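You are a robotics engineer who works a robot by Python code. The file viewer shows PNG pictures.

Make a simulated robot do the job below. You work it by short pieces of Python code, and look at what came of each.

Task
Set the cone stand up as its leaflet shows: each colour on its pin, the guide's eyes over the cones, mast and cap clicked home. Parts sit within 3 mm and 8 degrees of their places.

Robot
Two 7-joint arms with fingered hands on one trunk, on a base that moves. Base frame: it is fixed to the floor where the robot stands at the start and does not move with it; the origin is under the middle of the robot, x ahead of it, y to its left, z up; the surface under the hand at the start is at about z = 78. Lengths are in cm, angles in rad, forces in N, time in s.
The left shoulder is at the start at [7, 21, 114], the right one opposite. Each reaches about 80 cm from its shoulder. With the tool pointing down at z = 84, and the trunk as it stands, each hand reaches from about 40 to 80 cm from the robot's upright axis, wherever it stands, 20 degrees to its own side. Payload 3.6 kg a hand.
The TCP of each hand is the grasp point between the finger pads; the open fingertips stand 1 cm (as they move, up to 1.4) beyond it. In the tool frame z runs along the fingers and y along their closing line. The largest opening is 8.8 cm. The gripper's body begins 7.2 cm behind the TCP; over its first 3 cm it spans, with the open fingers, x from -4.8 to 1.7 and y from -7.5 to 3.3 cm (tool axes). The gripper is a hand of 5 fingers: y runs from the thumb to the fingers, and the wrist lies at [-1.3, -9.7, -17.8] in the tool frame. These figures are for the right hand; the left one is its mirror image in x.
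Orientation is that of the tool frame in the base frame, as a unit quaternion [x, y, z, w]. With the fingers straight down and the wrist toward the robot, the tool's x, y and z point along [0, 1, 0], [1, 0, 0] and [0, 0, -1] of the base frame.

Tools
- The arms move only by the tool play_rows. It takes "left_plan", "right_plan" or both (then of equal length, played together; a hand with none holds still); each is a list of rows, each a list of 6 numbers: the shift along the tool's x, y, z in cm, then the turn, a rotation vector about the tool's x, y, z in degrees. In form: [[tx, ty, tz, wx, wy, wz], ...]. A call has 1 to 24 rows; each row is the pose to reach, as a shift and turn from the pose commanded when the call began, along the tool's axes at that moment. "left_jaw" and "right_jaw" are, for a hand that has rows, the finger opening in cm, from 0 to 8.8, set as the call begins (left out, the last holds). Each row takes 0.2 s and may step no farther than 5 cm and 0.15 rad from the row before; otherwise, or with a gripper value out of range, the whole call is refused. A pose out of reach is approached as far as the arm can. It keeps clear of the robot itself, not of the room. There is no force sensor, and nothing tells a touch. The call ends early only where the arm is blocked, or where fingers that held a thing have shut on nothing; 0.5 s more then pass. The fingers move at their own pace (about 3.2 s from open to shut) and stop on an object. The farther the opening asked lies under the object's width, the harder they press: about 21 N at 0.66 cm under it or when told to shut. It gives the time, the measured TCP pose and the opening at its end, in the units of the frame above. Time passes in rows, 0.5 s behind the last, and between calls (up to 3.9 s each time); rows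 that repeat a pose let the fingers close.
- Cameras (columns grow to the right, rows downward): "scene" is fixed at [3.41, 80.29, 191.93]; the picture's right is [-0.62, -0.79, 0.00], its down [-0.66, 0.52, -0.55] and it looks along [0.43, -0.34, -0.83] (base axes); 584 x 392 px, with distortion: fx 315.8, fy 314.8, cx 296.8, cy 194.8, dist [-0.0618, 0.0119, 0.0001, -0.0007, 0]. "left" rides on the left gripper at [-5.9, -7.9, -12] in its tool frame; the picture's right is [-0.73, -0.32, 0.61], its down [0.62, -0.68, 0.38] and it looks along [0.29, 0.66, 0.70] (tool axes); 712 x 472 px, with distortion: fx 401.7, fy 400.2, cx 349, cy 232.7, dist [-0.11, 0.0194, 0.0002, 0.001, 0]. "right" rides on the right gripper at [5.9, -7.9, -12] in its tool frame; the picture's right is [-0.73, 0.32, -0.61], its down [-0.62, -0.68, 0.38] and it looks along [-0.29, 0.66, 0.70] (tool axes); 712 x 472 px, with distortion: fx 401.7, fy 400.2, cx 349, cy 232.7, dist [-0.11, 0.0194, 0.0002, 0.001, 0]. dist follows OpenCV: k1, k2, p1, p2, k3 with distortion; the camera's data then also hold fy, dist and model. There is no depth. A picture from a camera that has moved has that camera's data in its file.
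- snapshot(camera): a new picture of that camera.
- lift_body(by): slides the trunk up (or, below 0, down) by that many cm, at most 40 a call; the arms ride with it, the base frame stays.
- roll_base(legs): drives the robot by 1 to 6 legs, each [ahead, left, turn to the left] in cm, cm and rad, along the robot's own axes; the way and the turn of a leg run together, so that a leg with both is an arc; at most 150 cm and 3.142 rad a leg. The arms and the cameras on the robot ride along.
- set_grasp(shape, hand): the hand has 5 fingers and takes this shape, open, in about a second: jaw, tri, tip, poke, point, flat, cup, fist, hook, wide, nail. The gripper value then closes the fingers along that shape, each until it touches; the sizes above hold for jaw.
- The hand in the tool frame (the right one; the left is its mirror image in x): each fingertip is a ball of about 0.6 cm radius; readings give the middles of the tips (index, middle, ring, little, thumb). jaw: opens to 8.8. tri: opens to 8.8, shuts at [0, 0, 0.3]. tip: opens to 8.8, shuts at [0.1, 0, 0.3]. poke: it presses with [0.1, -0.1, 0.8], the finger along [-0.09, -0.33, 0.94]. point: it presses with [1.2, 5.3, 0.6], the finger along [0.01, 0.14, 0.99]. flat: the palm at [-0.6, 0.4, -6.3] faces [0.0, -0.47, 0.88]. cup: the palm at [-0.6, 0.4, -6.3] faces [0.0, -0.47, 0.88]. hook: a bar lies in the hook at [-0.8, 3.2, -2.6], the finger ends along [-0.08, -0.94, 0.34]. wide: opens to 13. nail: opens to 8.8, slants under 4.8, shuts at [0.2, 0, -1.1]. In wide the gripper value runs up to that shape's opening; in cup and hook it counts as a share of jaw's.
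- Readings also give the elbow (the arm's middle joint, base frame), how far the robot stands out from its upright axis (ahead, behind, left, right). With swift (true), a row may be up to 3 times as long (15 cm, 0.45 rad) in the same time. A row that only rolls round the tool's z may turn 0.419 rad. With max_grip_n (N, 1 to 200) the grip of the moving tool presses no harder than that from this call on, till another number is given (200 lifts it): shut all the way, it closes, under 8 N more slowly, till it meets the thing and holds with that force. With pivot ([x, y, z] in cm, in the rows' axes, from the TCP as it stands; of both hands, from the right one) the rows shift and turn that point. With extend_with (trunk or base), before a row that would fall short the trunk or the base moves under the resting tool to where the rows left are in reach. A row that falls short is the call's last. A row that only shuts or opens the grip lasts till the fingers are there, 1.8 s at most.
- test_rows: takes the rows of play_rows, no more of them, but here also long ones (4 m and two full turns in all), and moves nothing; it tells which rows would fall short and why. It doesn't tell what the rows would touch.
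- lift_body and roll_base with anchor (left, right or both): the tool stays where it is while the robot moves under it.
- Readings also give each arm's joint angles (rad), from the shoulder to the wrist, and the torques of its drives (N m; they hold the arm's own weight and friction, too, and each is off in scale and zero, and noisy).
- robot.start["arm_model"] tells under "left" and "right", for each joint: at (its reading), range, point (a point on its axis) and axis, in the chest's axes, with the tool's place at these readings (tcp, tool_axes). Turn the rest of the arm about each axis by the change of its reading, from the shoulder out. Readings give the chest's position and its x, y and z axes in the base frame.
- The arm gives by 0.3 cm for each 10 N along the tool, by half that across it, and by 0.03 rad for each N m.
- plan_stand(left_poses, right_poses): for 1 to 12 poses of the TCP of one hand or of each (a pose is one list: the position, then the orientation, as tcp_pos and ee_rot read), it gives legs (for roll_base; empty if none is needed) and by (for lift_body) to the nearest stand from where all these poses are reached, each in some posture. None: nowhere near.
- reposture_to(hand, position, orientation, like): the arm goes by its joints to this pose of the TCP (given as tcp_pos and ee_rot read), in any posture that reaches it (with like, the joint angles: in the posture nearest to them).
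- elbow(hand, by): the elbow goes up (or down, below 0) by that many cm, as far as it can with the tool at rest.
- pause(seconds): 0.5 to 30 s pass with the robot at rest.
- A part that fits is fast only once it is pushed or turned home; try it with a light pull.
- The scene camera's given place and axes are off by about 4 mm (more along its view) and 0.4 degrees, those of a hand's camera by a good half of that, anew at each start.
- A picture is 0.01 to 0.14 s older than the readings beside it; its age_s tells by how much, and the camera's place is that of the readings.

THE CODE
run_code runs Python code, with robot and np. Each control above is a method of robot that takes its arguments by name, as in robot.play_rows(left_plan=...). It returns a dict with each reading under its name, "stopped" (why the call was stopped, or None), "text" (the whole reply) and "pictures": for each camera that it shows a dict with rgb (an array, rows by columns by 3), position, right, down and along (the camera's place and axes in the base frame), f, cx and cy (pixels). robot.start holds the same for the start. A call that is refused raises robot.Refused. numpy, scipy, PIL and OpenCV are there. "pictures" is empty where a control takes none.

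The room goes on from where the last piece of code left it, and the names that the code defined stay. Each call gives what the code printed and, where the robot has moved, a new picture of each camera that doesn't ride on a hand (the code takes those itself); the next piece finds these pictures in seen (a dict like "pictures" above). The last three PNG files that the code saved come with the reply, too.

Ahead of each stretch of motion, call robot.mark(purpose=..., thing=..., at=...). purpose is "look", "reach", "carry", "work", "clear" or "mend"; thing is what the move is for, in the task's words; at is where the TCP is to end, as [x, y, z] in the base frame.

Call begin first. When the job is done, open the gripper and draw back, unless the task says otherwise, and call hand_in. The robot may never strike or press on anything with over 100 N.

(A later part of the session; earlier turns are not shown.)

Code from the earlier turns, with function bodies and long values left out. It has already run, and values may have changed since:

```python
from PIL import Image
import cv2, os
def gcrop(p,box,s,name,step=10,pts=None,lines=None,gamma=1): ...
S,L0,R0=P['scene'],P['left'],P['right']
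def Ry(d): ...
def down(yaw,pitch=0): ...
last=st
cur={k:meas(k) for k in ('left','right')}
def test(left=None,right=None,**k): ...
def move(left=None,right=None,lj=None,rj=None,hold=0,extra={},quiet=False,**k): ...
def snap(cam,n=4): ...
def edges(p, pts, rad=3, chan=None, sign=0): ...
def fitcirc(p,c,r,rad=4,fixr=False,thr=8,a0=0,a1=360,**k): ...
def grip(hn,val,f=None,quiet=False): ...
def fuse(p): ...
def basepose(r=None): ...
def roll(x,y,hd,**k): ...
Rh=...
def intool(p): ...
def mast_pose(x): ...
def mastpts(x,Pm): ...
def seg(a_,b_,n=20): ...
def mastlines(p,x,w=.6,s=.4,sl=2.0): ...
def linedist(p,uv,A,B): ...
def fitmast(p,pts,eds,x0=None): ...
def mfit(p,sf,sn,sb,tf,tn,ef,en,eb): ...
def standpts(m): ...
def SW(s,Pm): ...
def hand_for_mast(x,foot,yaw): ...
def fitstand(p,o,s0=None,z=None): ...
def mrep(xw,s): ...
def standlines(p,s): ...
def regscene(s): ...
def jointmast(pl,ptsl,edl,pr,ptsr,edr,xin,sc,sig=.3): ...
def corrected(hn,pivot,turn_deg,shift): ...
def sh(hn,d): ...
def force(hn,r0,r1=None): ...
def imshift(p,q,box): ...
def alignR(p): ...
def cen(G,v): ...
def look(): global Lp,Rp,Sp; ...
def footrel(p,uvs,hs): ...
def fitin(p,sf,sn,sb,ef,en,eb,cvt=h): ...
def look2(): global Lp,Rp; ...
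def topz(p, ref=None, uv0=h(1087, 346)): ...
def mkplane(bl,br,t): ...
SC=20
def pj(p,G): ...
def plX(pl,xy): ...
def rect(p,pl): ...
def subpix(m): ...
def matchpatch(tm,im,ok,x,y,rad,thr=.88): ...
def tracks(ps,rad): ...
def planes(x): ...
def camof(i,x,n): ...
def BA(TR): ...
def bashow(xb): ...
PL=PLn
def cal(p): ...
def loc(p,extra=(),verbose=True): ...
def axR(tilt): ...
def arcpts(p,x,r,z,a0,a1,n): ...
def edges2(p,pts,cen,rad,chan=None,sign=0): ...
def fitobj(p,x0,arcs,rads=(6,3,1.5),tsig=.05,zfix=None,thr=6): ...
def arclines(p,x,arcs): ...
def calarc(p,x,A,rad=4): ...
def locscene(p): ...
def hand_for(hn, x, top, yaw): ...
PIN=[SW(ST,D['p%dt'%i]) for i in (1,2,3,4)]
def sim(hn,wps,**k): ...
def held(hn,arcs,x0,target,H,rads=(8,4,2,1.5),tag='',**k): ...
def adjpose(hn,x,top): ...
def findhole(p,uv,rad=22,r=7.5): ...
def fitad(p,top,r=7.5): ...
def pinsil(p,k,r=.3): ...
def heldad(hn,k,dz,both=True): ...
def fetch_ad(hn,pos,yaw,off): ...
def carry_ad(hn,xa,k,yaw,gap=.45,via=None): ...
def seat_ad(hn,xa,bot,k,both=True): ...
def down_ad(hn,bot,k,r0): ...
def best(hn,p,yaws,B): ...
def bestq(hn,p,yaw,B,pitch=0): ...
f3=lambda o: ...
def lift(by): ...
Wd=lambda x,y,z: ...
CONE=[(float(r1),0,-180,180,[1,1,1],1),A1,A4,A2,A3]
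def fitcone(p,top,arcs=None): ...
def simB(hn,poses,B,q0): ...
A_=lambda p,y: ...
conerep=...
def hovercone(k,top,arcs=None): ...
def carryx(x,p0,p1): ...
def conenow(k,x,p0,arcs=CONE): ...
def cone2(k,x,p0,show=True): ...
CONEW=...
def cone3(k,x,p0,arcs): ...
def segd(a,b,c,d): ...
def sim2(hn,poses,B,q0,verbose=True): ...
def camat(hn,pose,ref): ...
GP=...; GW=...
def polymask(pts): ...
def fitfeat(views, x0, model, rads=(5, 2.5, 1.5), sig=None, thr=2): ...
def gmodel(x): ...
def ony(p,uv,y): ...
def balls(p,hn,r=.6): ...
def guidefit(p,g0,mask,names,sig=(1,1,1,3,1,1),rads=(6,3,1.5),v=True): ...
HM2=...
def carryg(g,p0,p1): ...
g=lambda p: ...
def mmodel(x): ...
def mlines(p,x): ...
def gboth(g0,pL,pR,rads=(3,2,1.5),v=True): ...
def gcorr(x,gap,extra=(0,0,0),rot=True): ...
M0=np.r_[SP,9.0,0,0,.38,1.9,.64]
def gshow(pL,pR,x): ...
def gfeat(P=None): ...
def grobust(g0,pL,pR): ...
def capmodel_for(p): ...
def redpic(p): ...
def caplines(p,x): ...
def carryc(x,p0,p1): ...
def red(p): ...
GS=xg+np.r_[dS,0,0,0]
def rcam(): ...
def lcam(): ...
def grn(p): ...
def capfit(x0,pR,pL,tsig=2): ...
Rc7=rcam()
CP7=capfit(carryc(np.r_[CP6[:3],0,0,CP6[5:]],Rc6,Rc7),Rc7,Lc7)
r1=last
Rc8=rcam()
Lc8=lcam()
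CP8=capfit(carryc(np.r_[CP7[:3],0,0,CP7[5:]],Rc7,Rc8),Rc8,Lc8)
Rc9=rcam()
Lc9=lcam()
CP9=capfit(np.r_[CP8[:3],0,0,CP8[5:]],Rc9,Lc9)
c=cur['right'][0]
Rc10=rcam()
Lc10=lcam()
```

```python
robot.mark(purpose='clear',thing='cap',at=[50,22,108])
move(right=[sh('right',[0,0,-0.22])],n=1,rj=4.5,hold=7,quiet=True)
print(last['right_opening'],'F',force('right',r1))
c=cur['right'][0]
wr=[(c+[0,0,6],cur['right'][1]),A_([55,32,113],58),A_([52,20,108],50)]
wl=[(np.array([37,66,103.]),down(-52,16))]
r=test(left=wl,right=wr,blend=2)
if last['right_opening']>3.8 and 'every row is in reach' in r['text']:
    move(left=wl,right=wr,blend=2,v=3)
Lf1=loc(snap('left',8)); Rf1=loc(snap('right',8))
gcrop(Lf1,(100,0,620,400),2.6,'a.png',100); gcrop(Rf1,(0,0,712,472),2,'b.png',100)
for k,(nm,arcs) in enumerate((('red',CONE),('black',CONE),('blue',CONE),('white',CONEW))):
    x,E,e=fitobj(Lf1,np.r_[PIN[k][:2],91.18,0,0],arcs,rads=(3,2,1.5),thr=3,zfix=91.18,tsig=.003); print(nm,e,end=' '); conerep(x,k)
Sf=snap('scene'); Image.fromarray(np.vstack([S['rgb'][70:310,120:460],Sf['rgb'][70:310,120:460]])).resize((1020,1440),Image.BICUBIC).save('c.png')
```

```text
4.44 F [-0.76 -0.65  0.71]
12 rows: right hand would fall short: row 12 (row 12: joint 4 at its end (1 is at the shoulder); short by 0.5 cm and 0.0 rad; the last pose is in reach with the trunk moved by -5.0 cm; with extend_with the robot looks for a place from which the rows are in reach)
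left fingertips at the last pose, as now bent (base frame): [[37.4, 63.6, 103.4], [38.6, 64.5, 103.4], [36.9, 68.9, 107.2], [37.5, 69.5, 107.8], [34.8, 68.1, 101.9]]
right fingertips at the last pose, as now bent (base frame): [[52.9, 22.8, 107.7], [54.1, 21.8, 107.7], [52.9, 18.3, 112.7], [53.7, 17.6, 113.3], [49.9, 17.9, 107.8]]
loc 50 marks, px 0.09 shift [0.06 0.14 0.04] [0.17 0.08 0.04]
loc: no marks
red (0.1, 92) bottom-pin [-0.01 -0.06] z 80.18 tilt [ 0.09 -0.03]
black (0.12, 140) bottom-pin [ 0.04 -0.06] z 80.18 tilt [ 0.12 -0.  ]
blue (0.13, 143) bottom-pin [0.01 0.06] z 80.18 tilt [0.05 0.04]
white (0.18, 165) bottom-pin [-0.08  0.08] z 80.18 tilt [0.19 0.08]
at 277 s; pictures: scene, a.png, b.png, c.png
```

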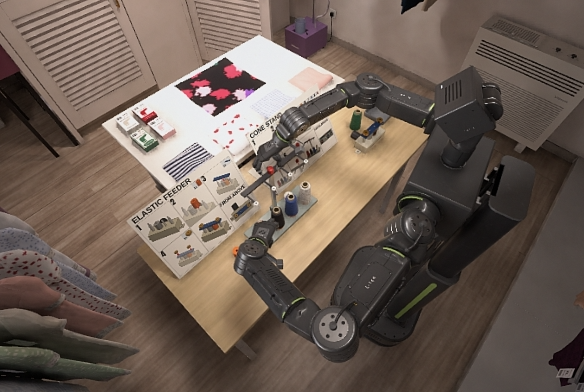

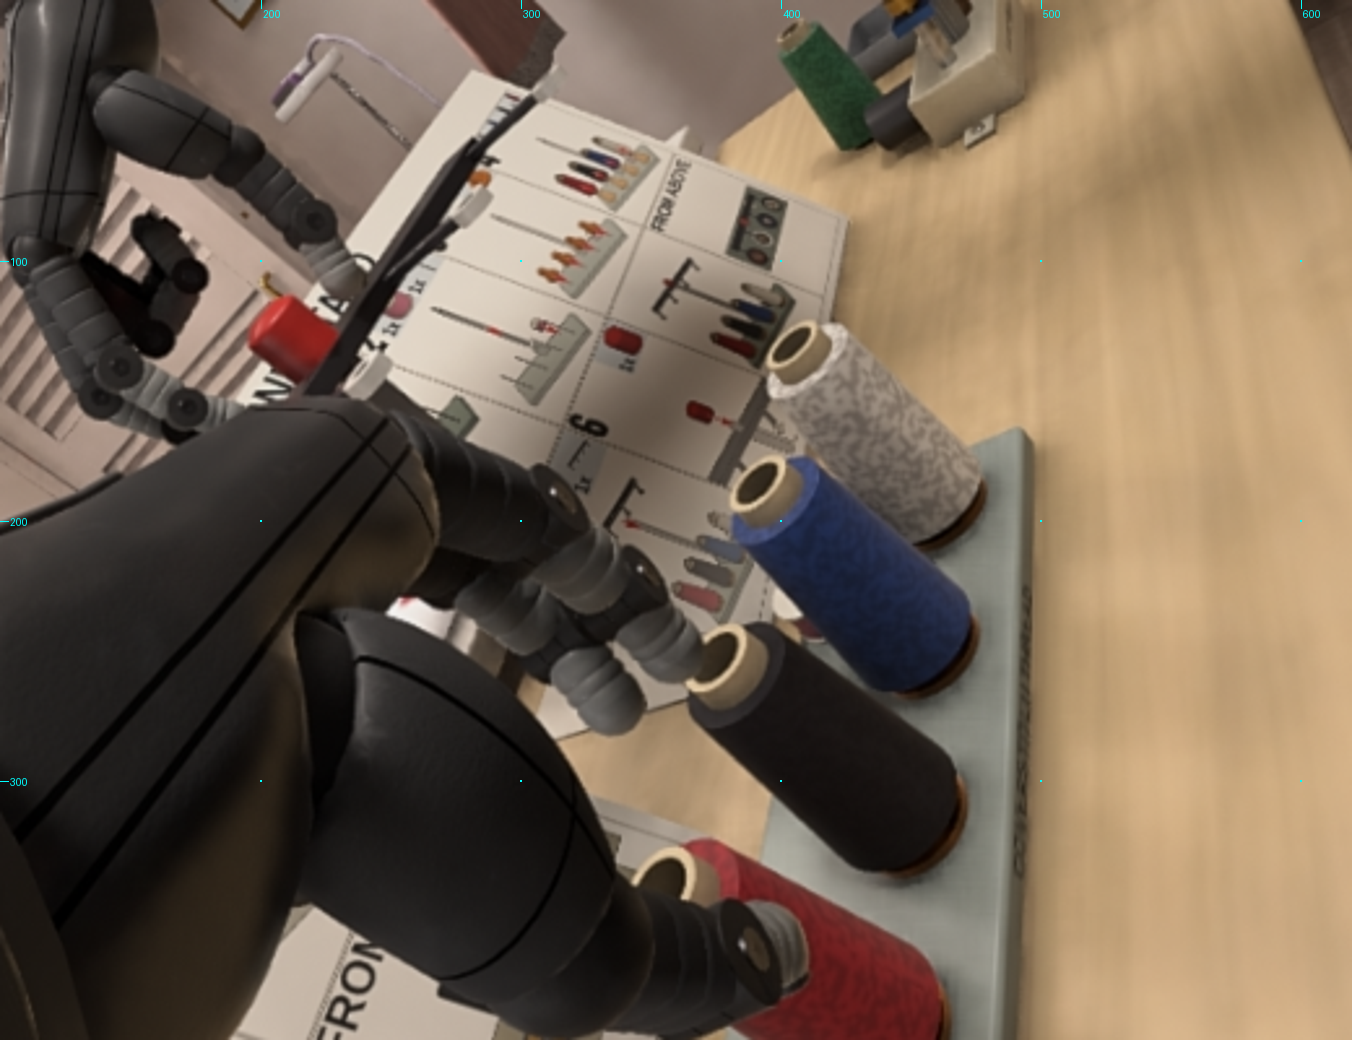

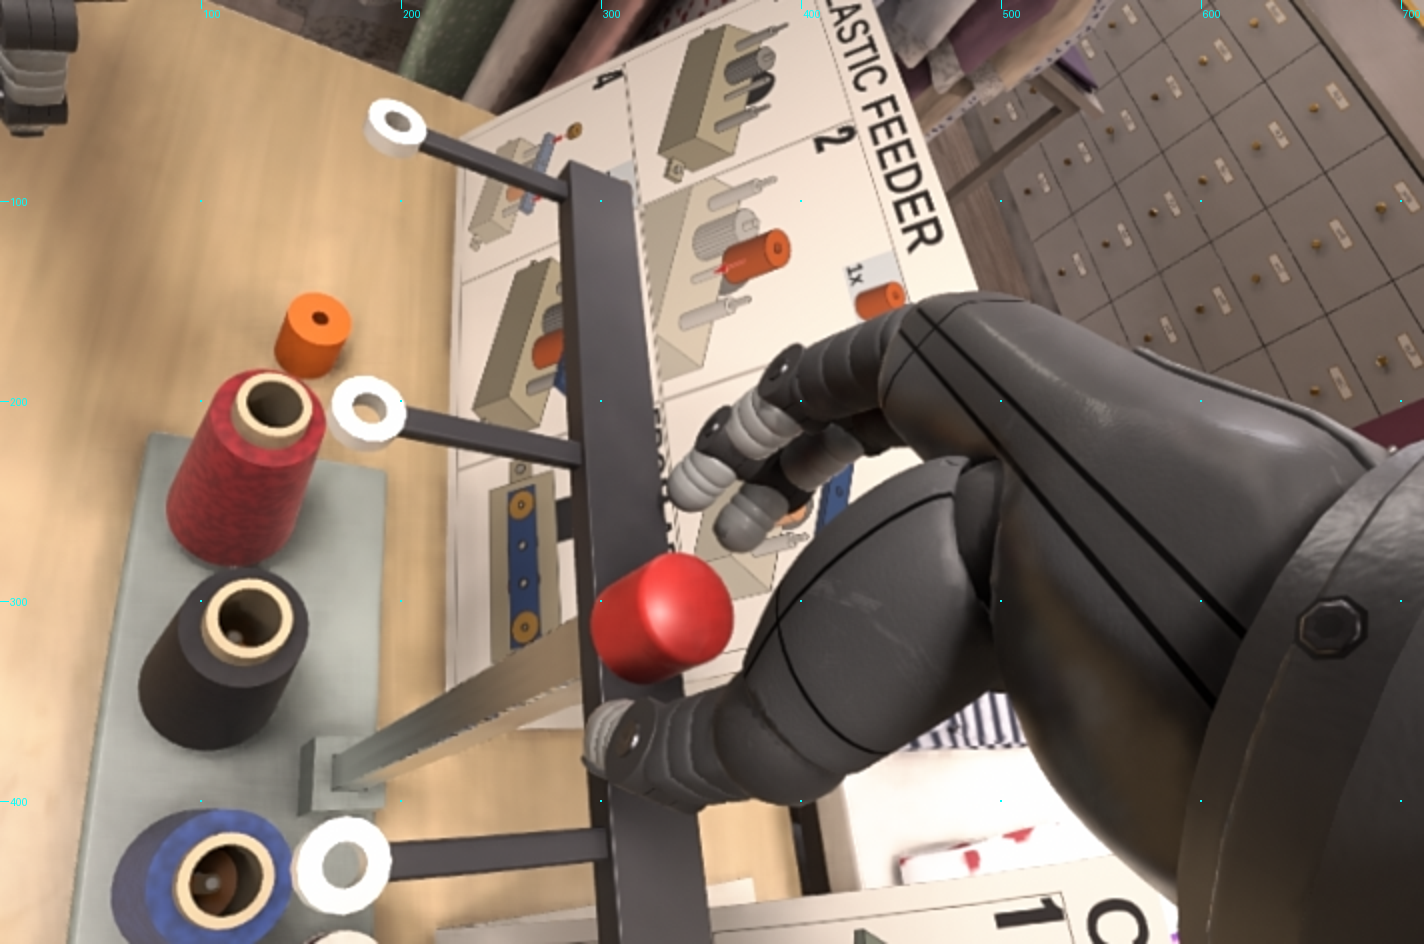

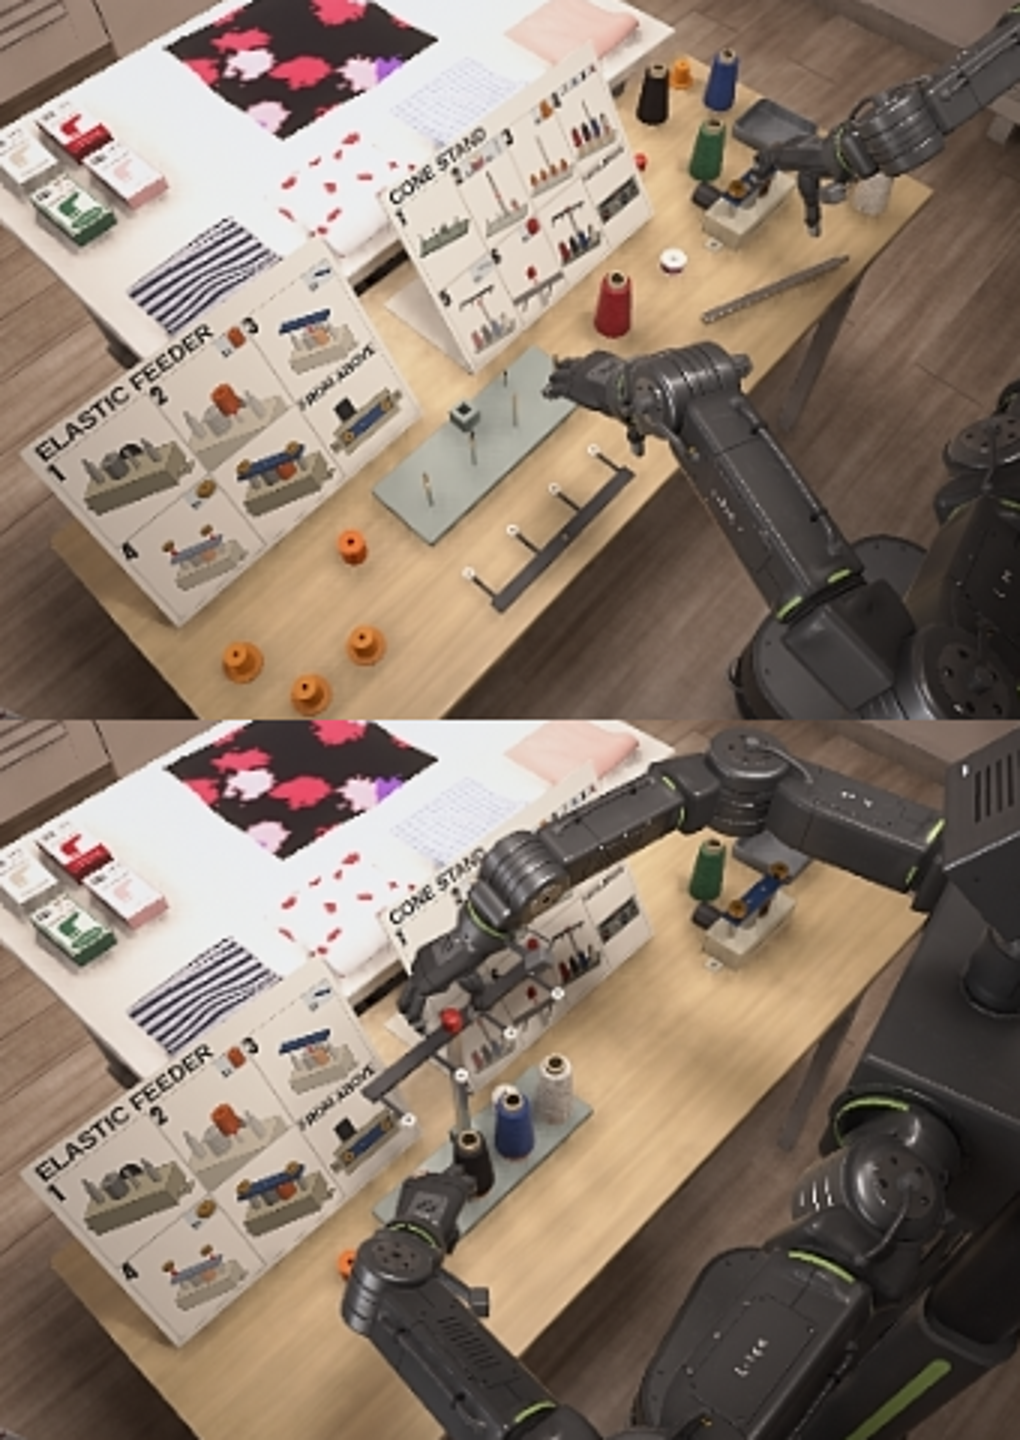

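```python
c=cur['right'][0]
wr=[(c+[0,0,6],cur['right'][1]),A_([59,32,113],58),A_([59,20,110],48)]
r=test(left=wl,right=wr,blend=2)
if 'every row is in reach' in r['text']:
    robot.mark(purpose='clear',thing='cap',at=[59,20,110])
    move(left=wl,right=wr,blend=2,v=3)
Lf1=loc(snap('left',8)); Rf1=loc(snap('right',8))
gcrop(Lf1,(100,0,620,400),2.6,'a.png',100); gcrop(Rf1,(0,0,712,472),2,'b.png',100)
for k,(nm,arcs) in enumerate((('red',CONE),('black',CONE),('blue',CONE),('white',CONEW))):
    x,E,e=fitobj(Rf1,np.r_[PIN[k][:2],91.18,0,0],arcs,rads=(3,2,1.5),thr=3,zfix=91.18,tsig=.003); print(nm,e,end=' '); conerep(x,k)
im,ok,sv=rect(loc(Rh) if 'r' in Rh else Rh,PL[0])
pp=loc(Rh); xy=np.stack(np.meshgrid(np.arange(0,PL[0]['W']*SC,SC/34),np.arange(0,PL[0]['H']*SC,SC/34)),-1)
pp=Rf1; uv=np.clip(pj(pp,plX(PL[0],xy)),-5000,5000).astype(np.float32); A1=cv2.remap(pp['rgb'],uv[...,0],uv[...,1],cv2.INTER_CUBIC)
Image.fromarray(A1).save('c.png')
```

```text
11 rows: every row is in reach
left fingertips at the last pose, as now bent (base frame): [[37.4, 63.6, 103.4], [38.6, 64.5, 103.4], [36.9, 68.9, 107.2], [37.5, 69.5, 107.8], [34.8, 68.1, 101.9]]
right fingertips at the last pose, as now bent (base frame): [[60.0, 22.7, 109.7], [61.1, 21.7, 109.7], [59.9, 18.2, 114.7], [60.6, 17.6, 115.3], [56.8, 17.9, 109.8]]
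left cmd [ 37.  66. 103.] meas-cmd [-0.59  0.13  0.13] [-0.23 -0.24  0.34] fk-cmd [-0.71 -0.05  0.27] [-0.07 -0.24  0.41] open 4.0
  q [1.946, 1.71, -2.032, 1.689, 2.433, -1.269, -1.449] tau [4.01, -4.8, 6.08, 0.26, 0.57, -0.02, -0.01] elbow [2.55, 64.95, 119.97]
  tips [[-0.83, 2.61, 0.34], [0.75, 2.62, 0.27], [2.11, -0.65, -4.57], [3.1, -0.6, -5.21], [-0.03, -2.72, 0.28]]
right cmd [ 59.  20. 110.] meas-cmd [-0.4   0.2  -0.08] [-0.15 -0.07 -0.09] fk-cmd [-0.53  0.06 -0.04] [ 0.02 -0.09 -0.01] open 4.44
  q [1.785, 0.916, -1.587, 2.313, 1.237, -1.215, 1.002] tau [9.94, -1.65, 5.77, -1.51, -0.28, 0.17, 0.03] elbow [55.11, -17.29, 126.26]
  tips [[0.79, 2.86, 0.29], [-0.66, 2.73, 0.23], [-2.06, -0.63, -4.67], [-3.0, -0.71, -5.2], [0.05, -2.92, 0.21]]
t 280.4 base [14.6, 14.34, 0.35] chest [14.55, 14.63, 122.0]
loc 49 marks, px 0.09 shift [0.08 0.1  0.01] [0.   0.1  0.02]
loc 52 marks, px 0.06 shift [ 0.01 -0.16 -0.03] [ 0.05 -0.1   0.  ]
red (0.21, 52) bottom-pin [ 0.06 -0.09] z 80.18 tilt [-0.    0.06]
black (0.11, 160) bottom-pin [ 0.11 -0.11] z 80.18 tilt [-0.1  -0.01]
blue (0.1, 167) bottom-pin [0.06 0.06] z 80.18 tilt [0.03 0.02]
white (0.19, 159) bottom-pin [-0.01  0.03] z 80.18 tilt [-0.   -0.07]
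loc 35 marks, px 0.05 shift [ 0.06 -0.17 -0.05] [-0.05 -0.04 -0.04]
loc 35 marks, px 0.05 shift [ 0.06 -0.17 -0.05] [-0.05 -0.04 -0.04]
at 280 s; pictures: scene, a.png, b.png, c.png
```

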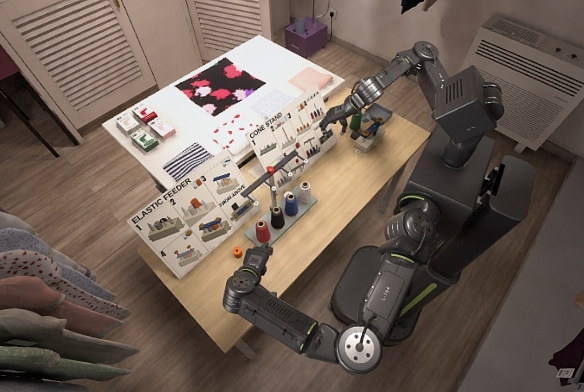

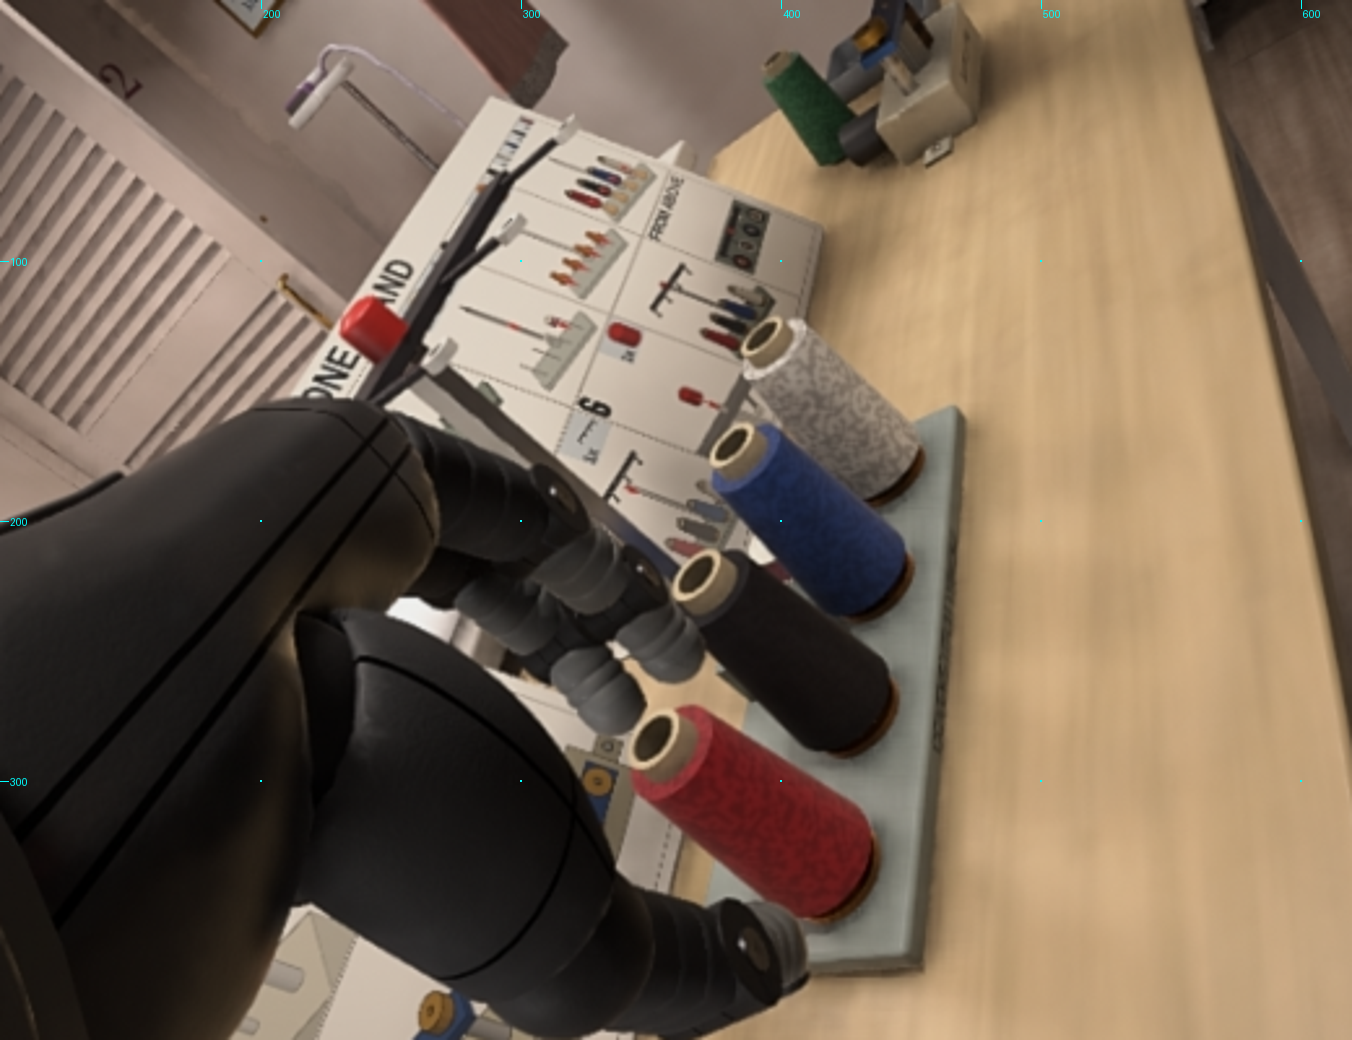

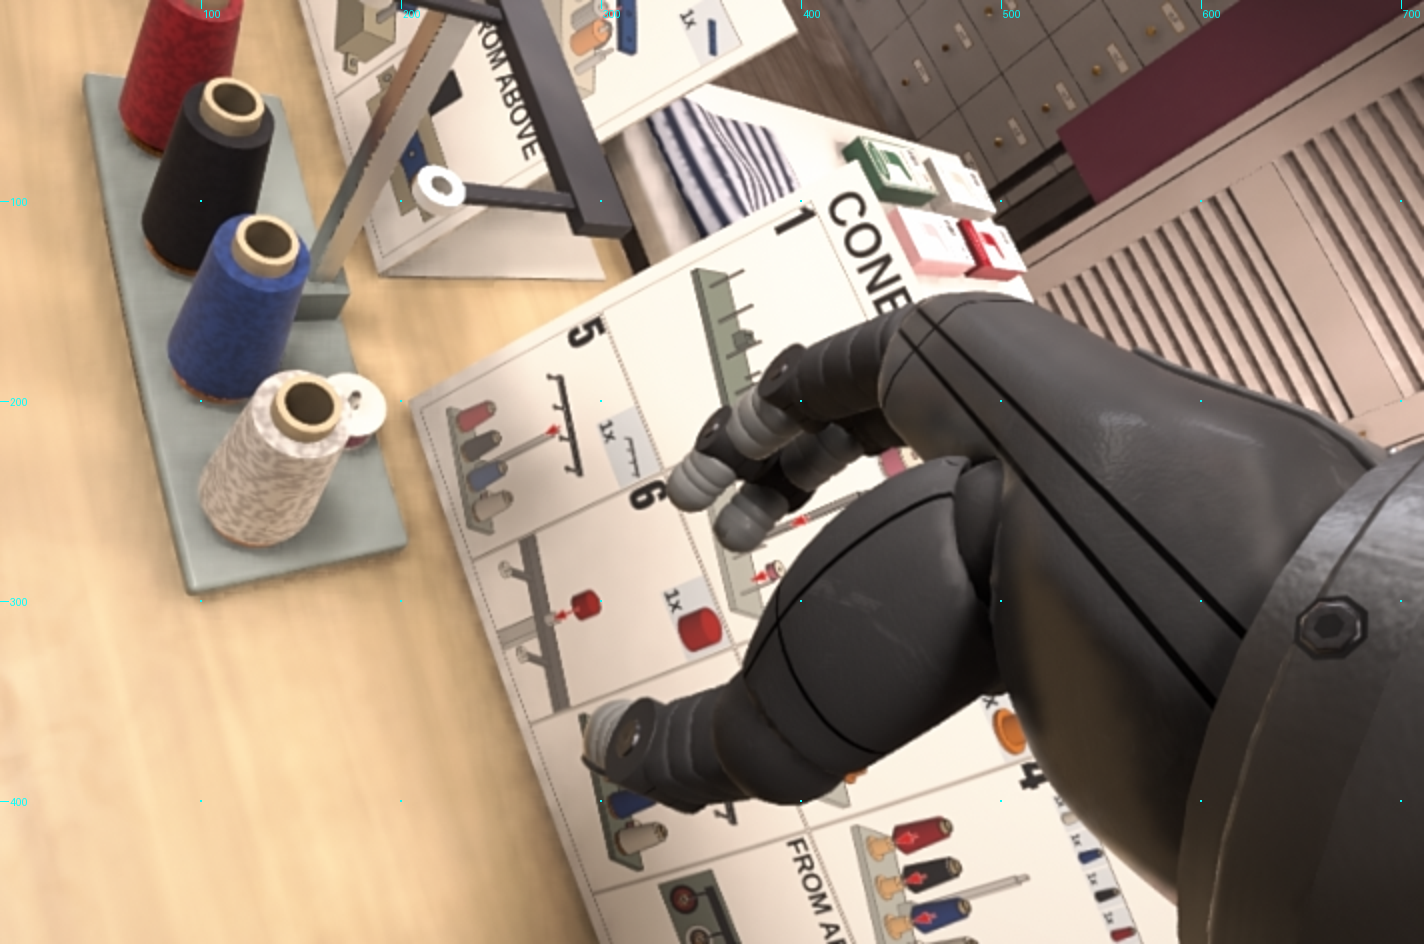

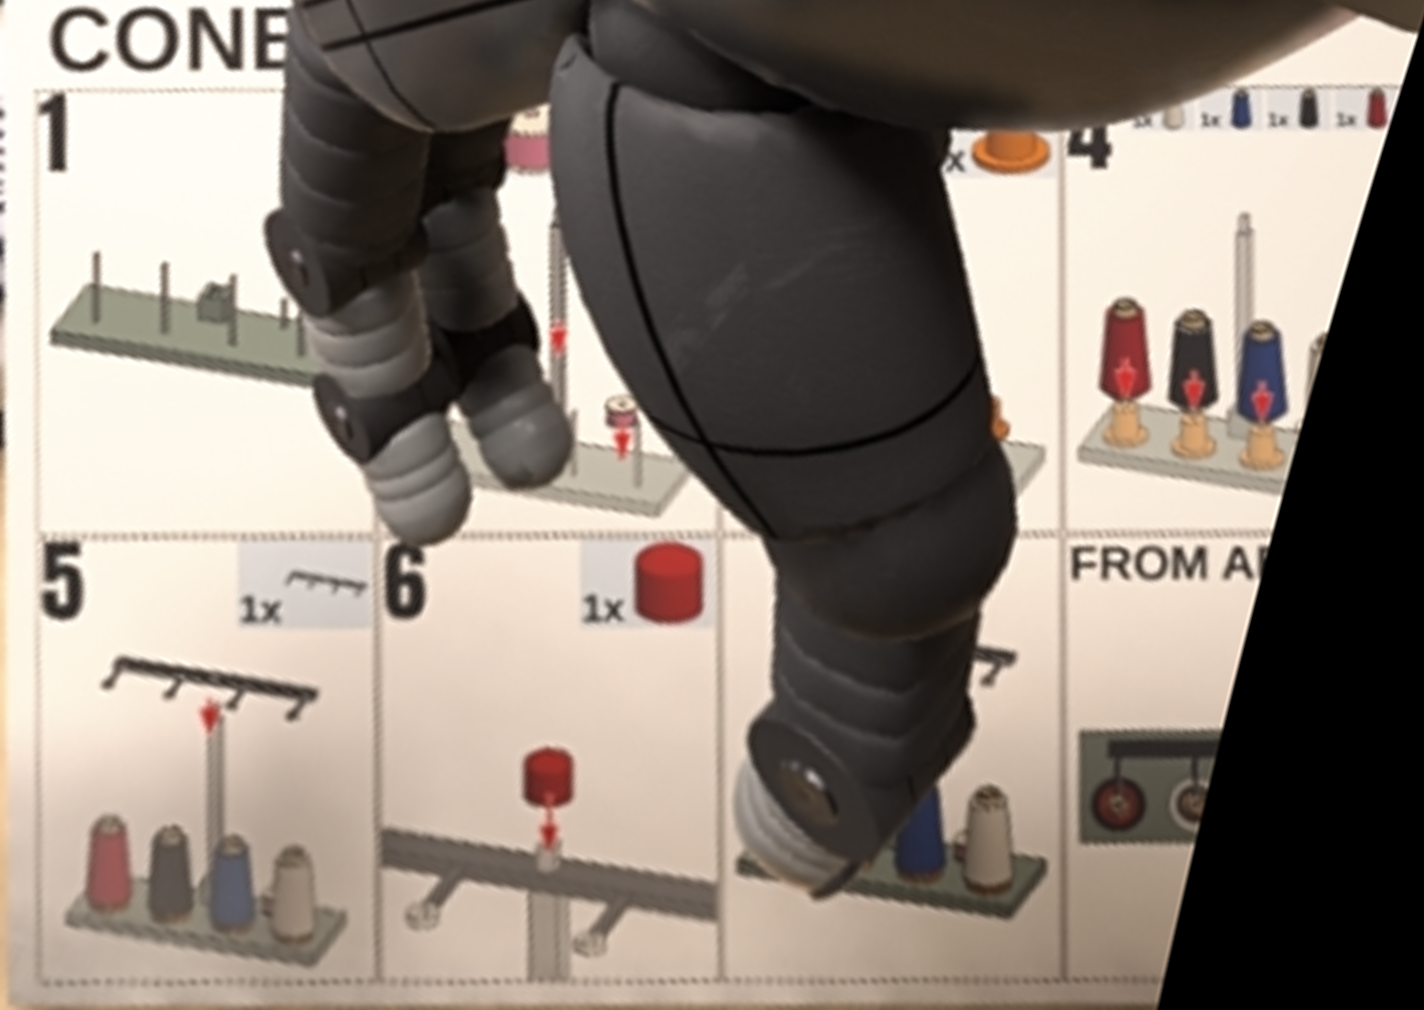

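```python
x,rep=fitfeat([(Rf1,['back','frontb2','Rendb','eye3'],None),(Lf1,['back','frontb2'],HM2)],GS,gmodel,rads=(4,2.5,1.5),sig=np.array([.3,.3,.3,2,2,2.]),thr=3)
print('guide',x.round(2),rep)
for k,y in enumerate((-12,-4,4,12)): print('eye',k+1,'- pin',(GW(x,[GP['e'],y,0])-PIN[k])[:2])
xm,rep=fitfeat([(Rf1,['mmp','mpm'],None),(Lf1,['mmm','mpp'],HM2)],M0,mmodel,rads=(2,1.5),sig=np.array([.2,.2,.001,.01,1,1,.001,.001,.02]),thr=3); print('mast',xm.round(2),rep)
gcrop(Lf1,(205,90,305,170),12,'a.png',50,gamma=.7)
```

```text
guide [  61.57   46.41  105.39 -171.07    0.12    1.83] {'r:back': (29, 0.11, 0.22), 'r:frontb2': (18, 0.19, 0.19), 'r:Rendb': (10, 0.0, 0.1), 'r:eye3': (24, -0.38, 0.12), 'l:back': (36, 0.14, 0.11), 'l:frontb2': (18, 0.69, 0.14)}
eye 1 - pin [0.08 0.13]
eye 2 - pin [0.07 0.13]
eye 3 - pin [0.06 0.13]
eye 4 - pin [0.04 0.12]
mast [ 61.5   46.29 106.58   9.     0.    -0.01   0.38   1.9    0.67] {'r:mmp': (33, -0.0, 0.11), 'r:mpm': (41, 0.0, 0.11), 'l:mmm': (48, 0.01, 0.09), 'l:mpp': (4, -0.13, 0.85)}
at 280 s; pictures: a.png
```

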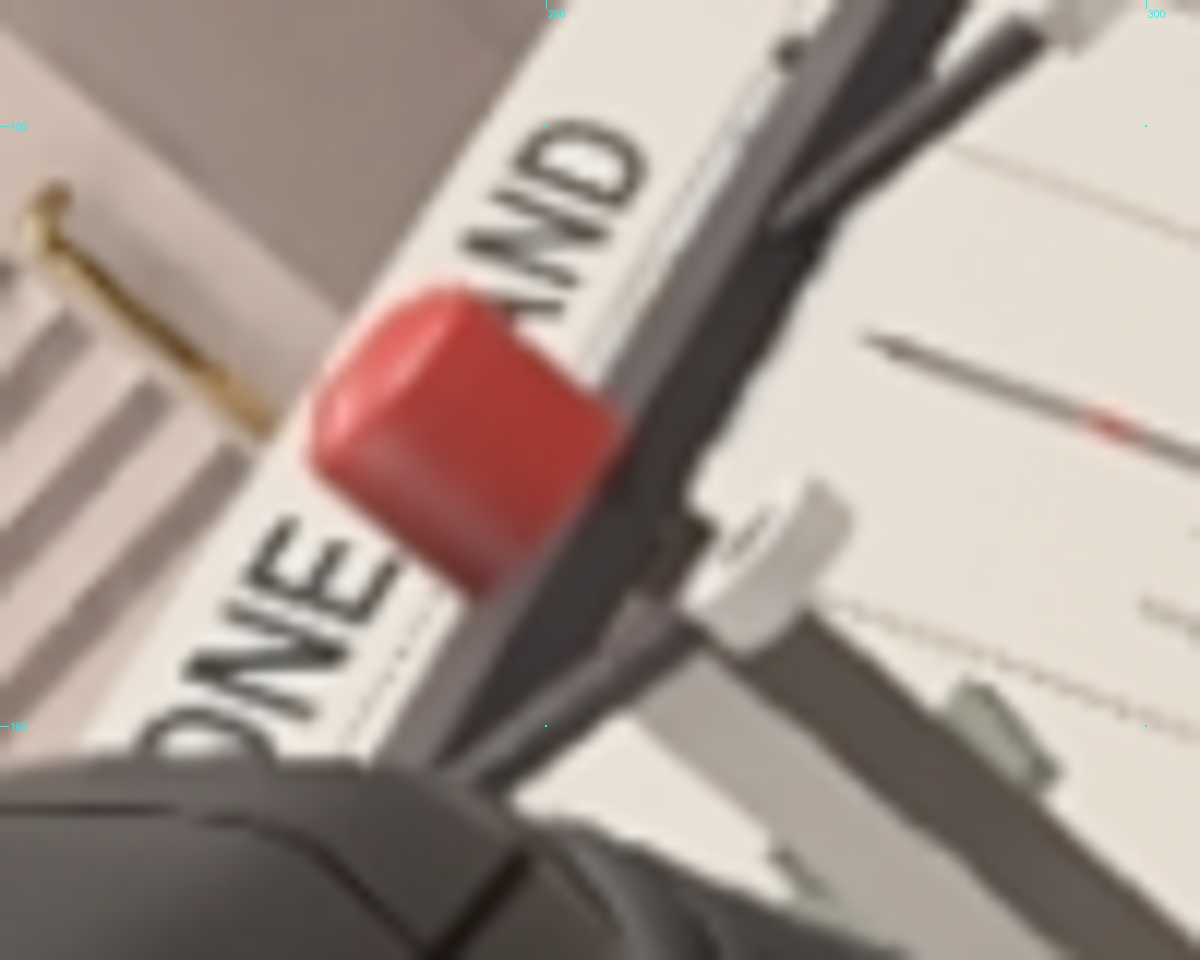

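Request:
hand_in()

```text
Handed in.
```

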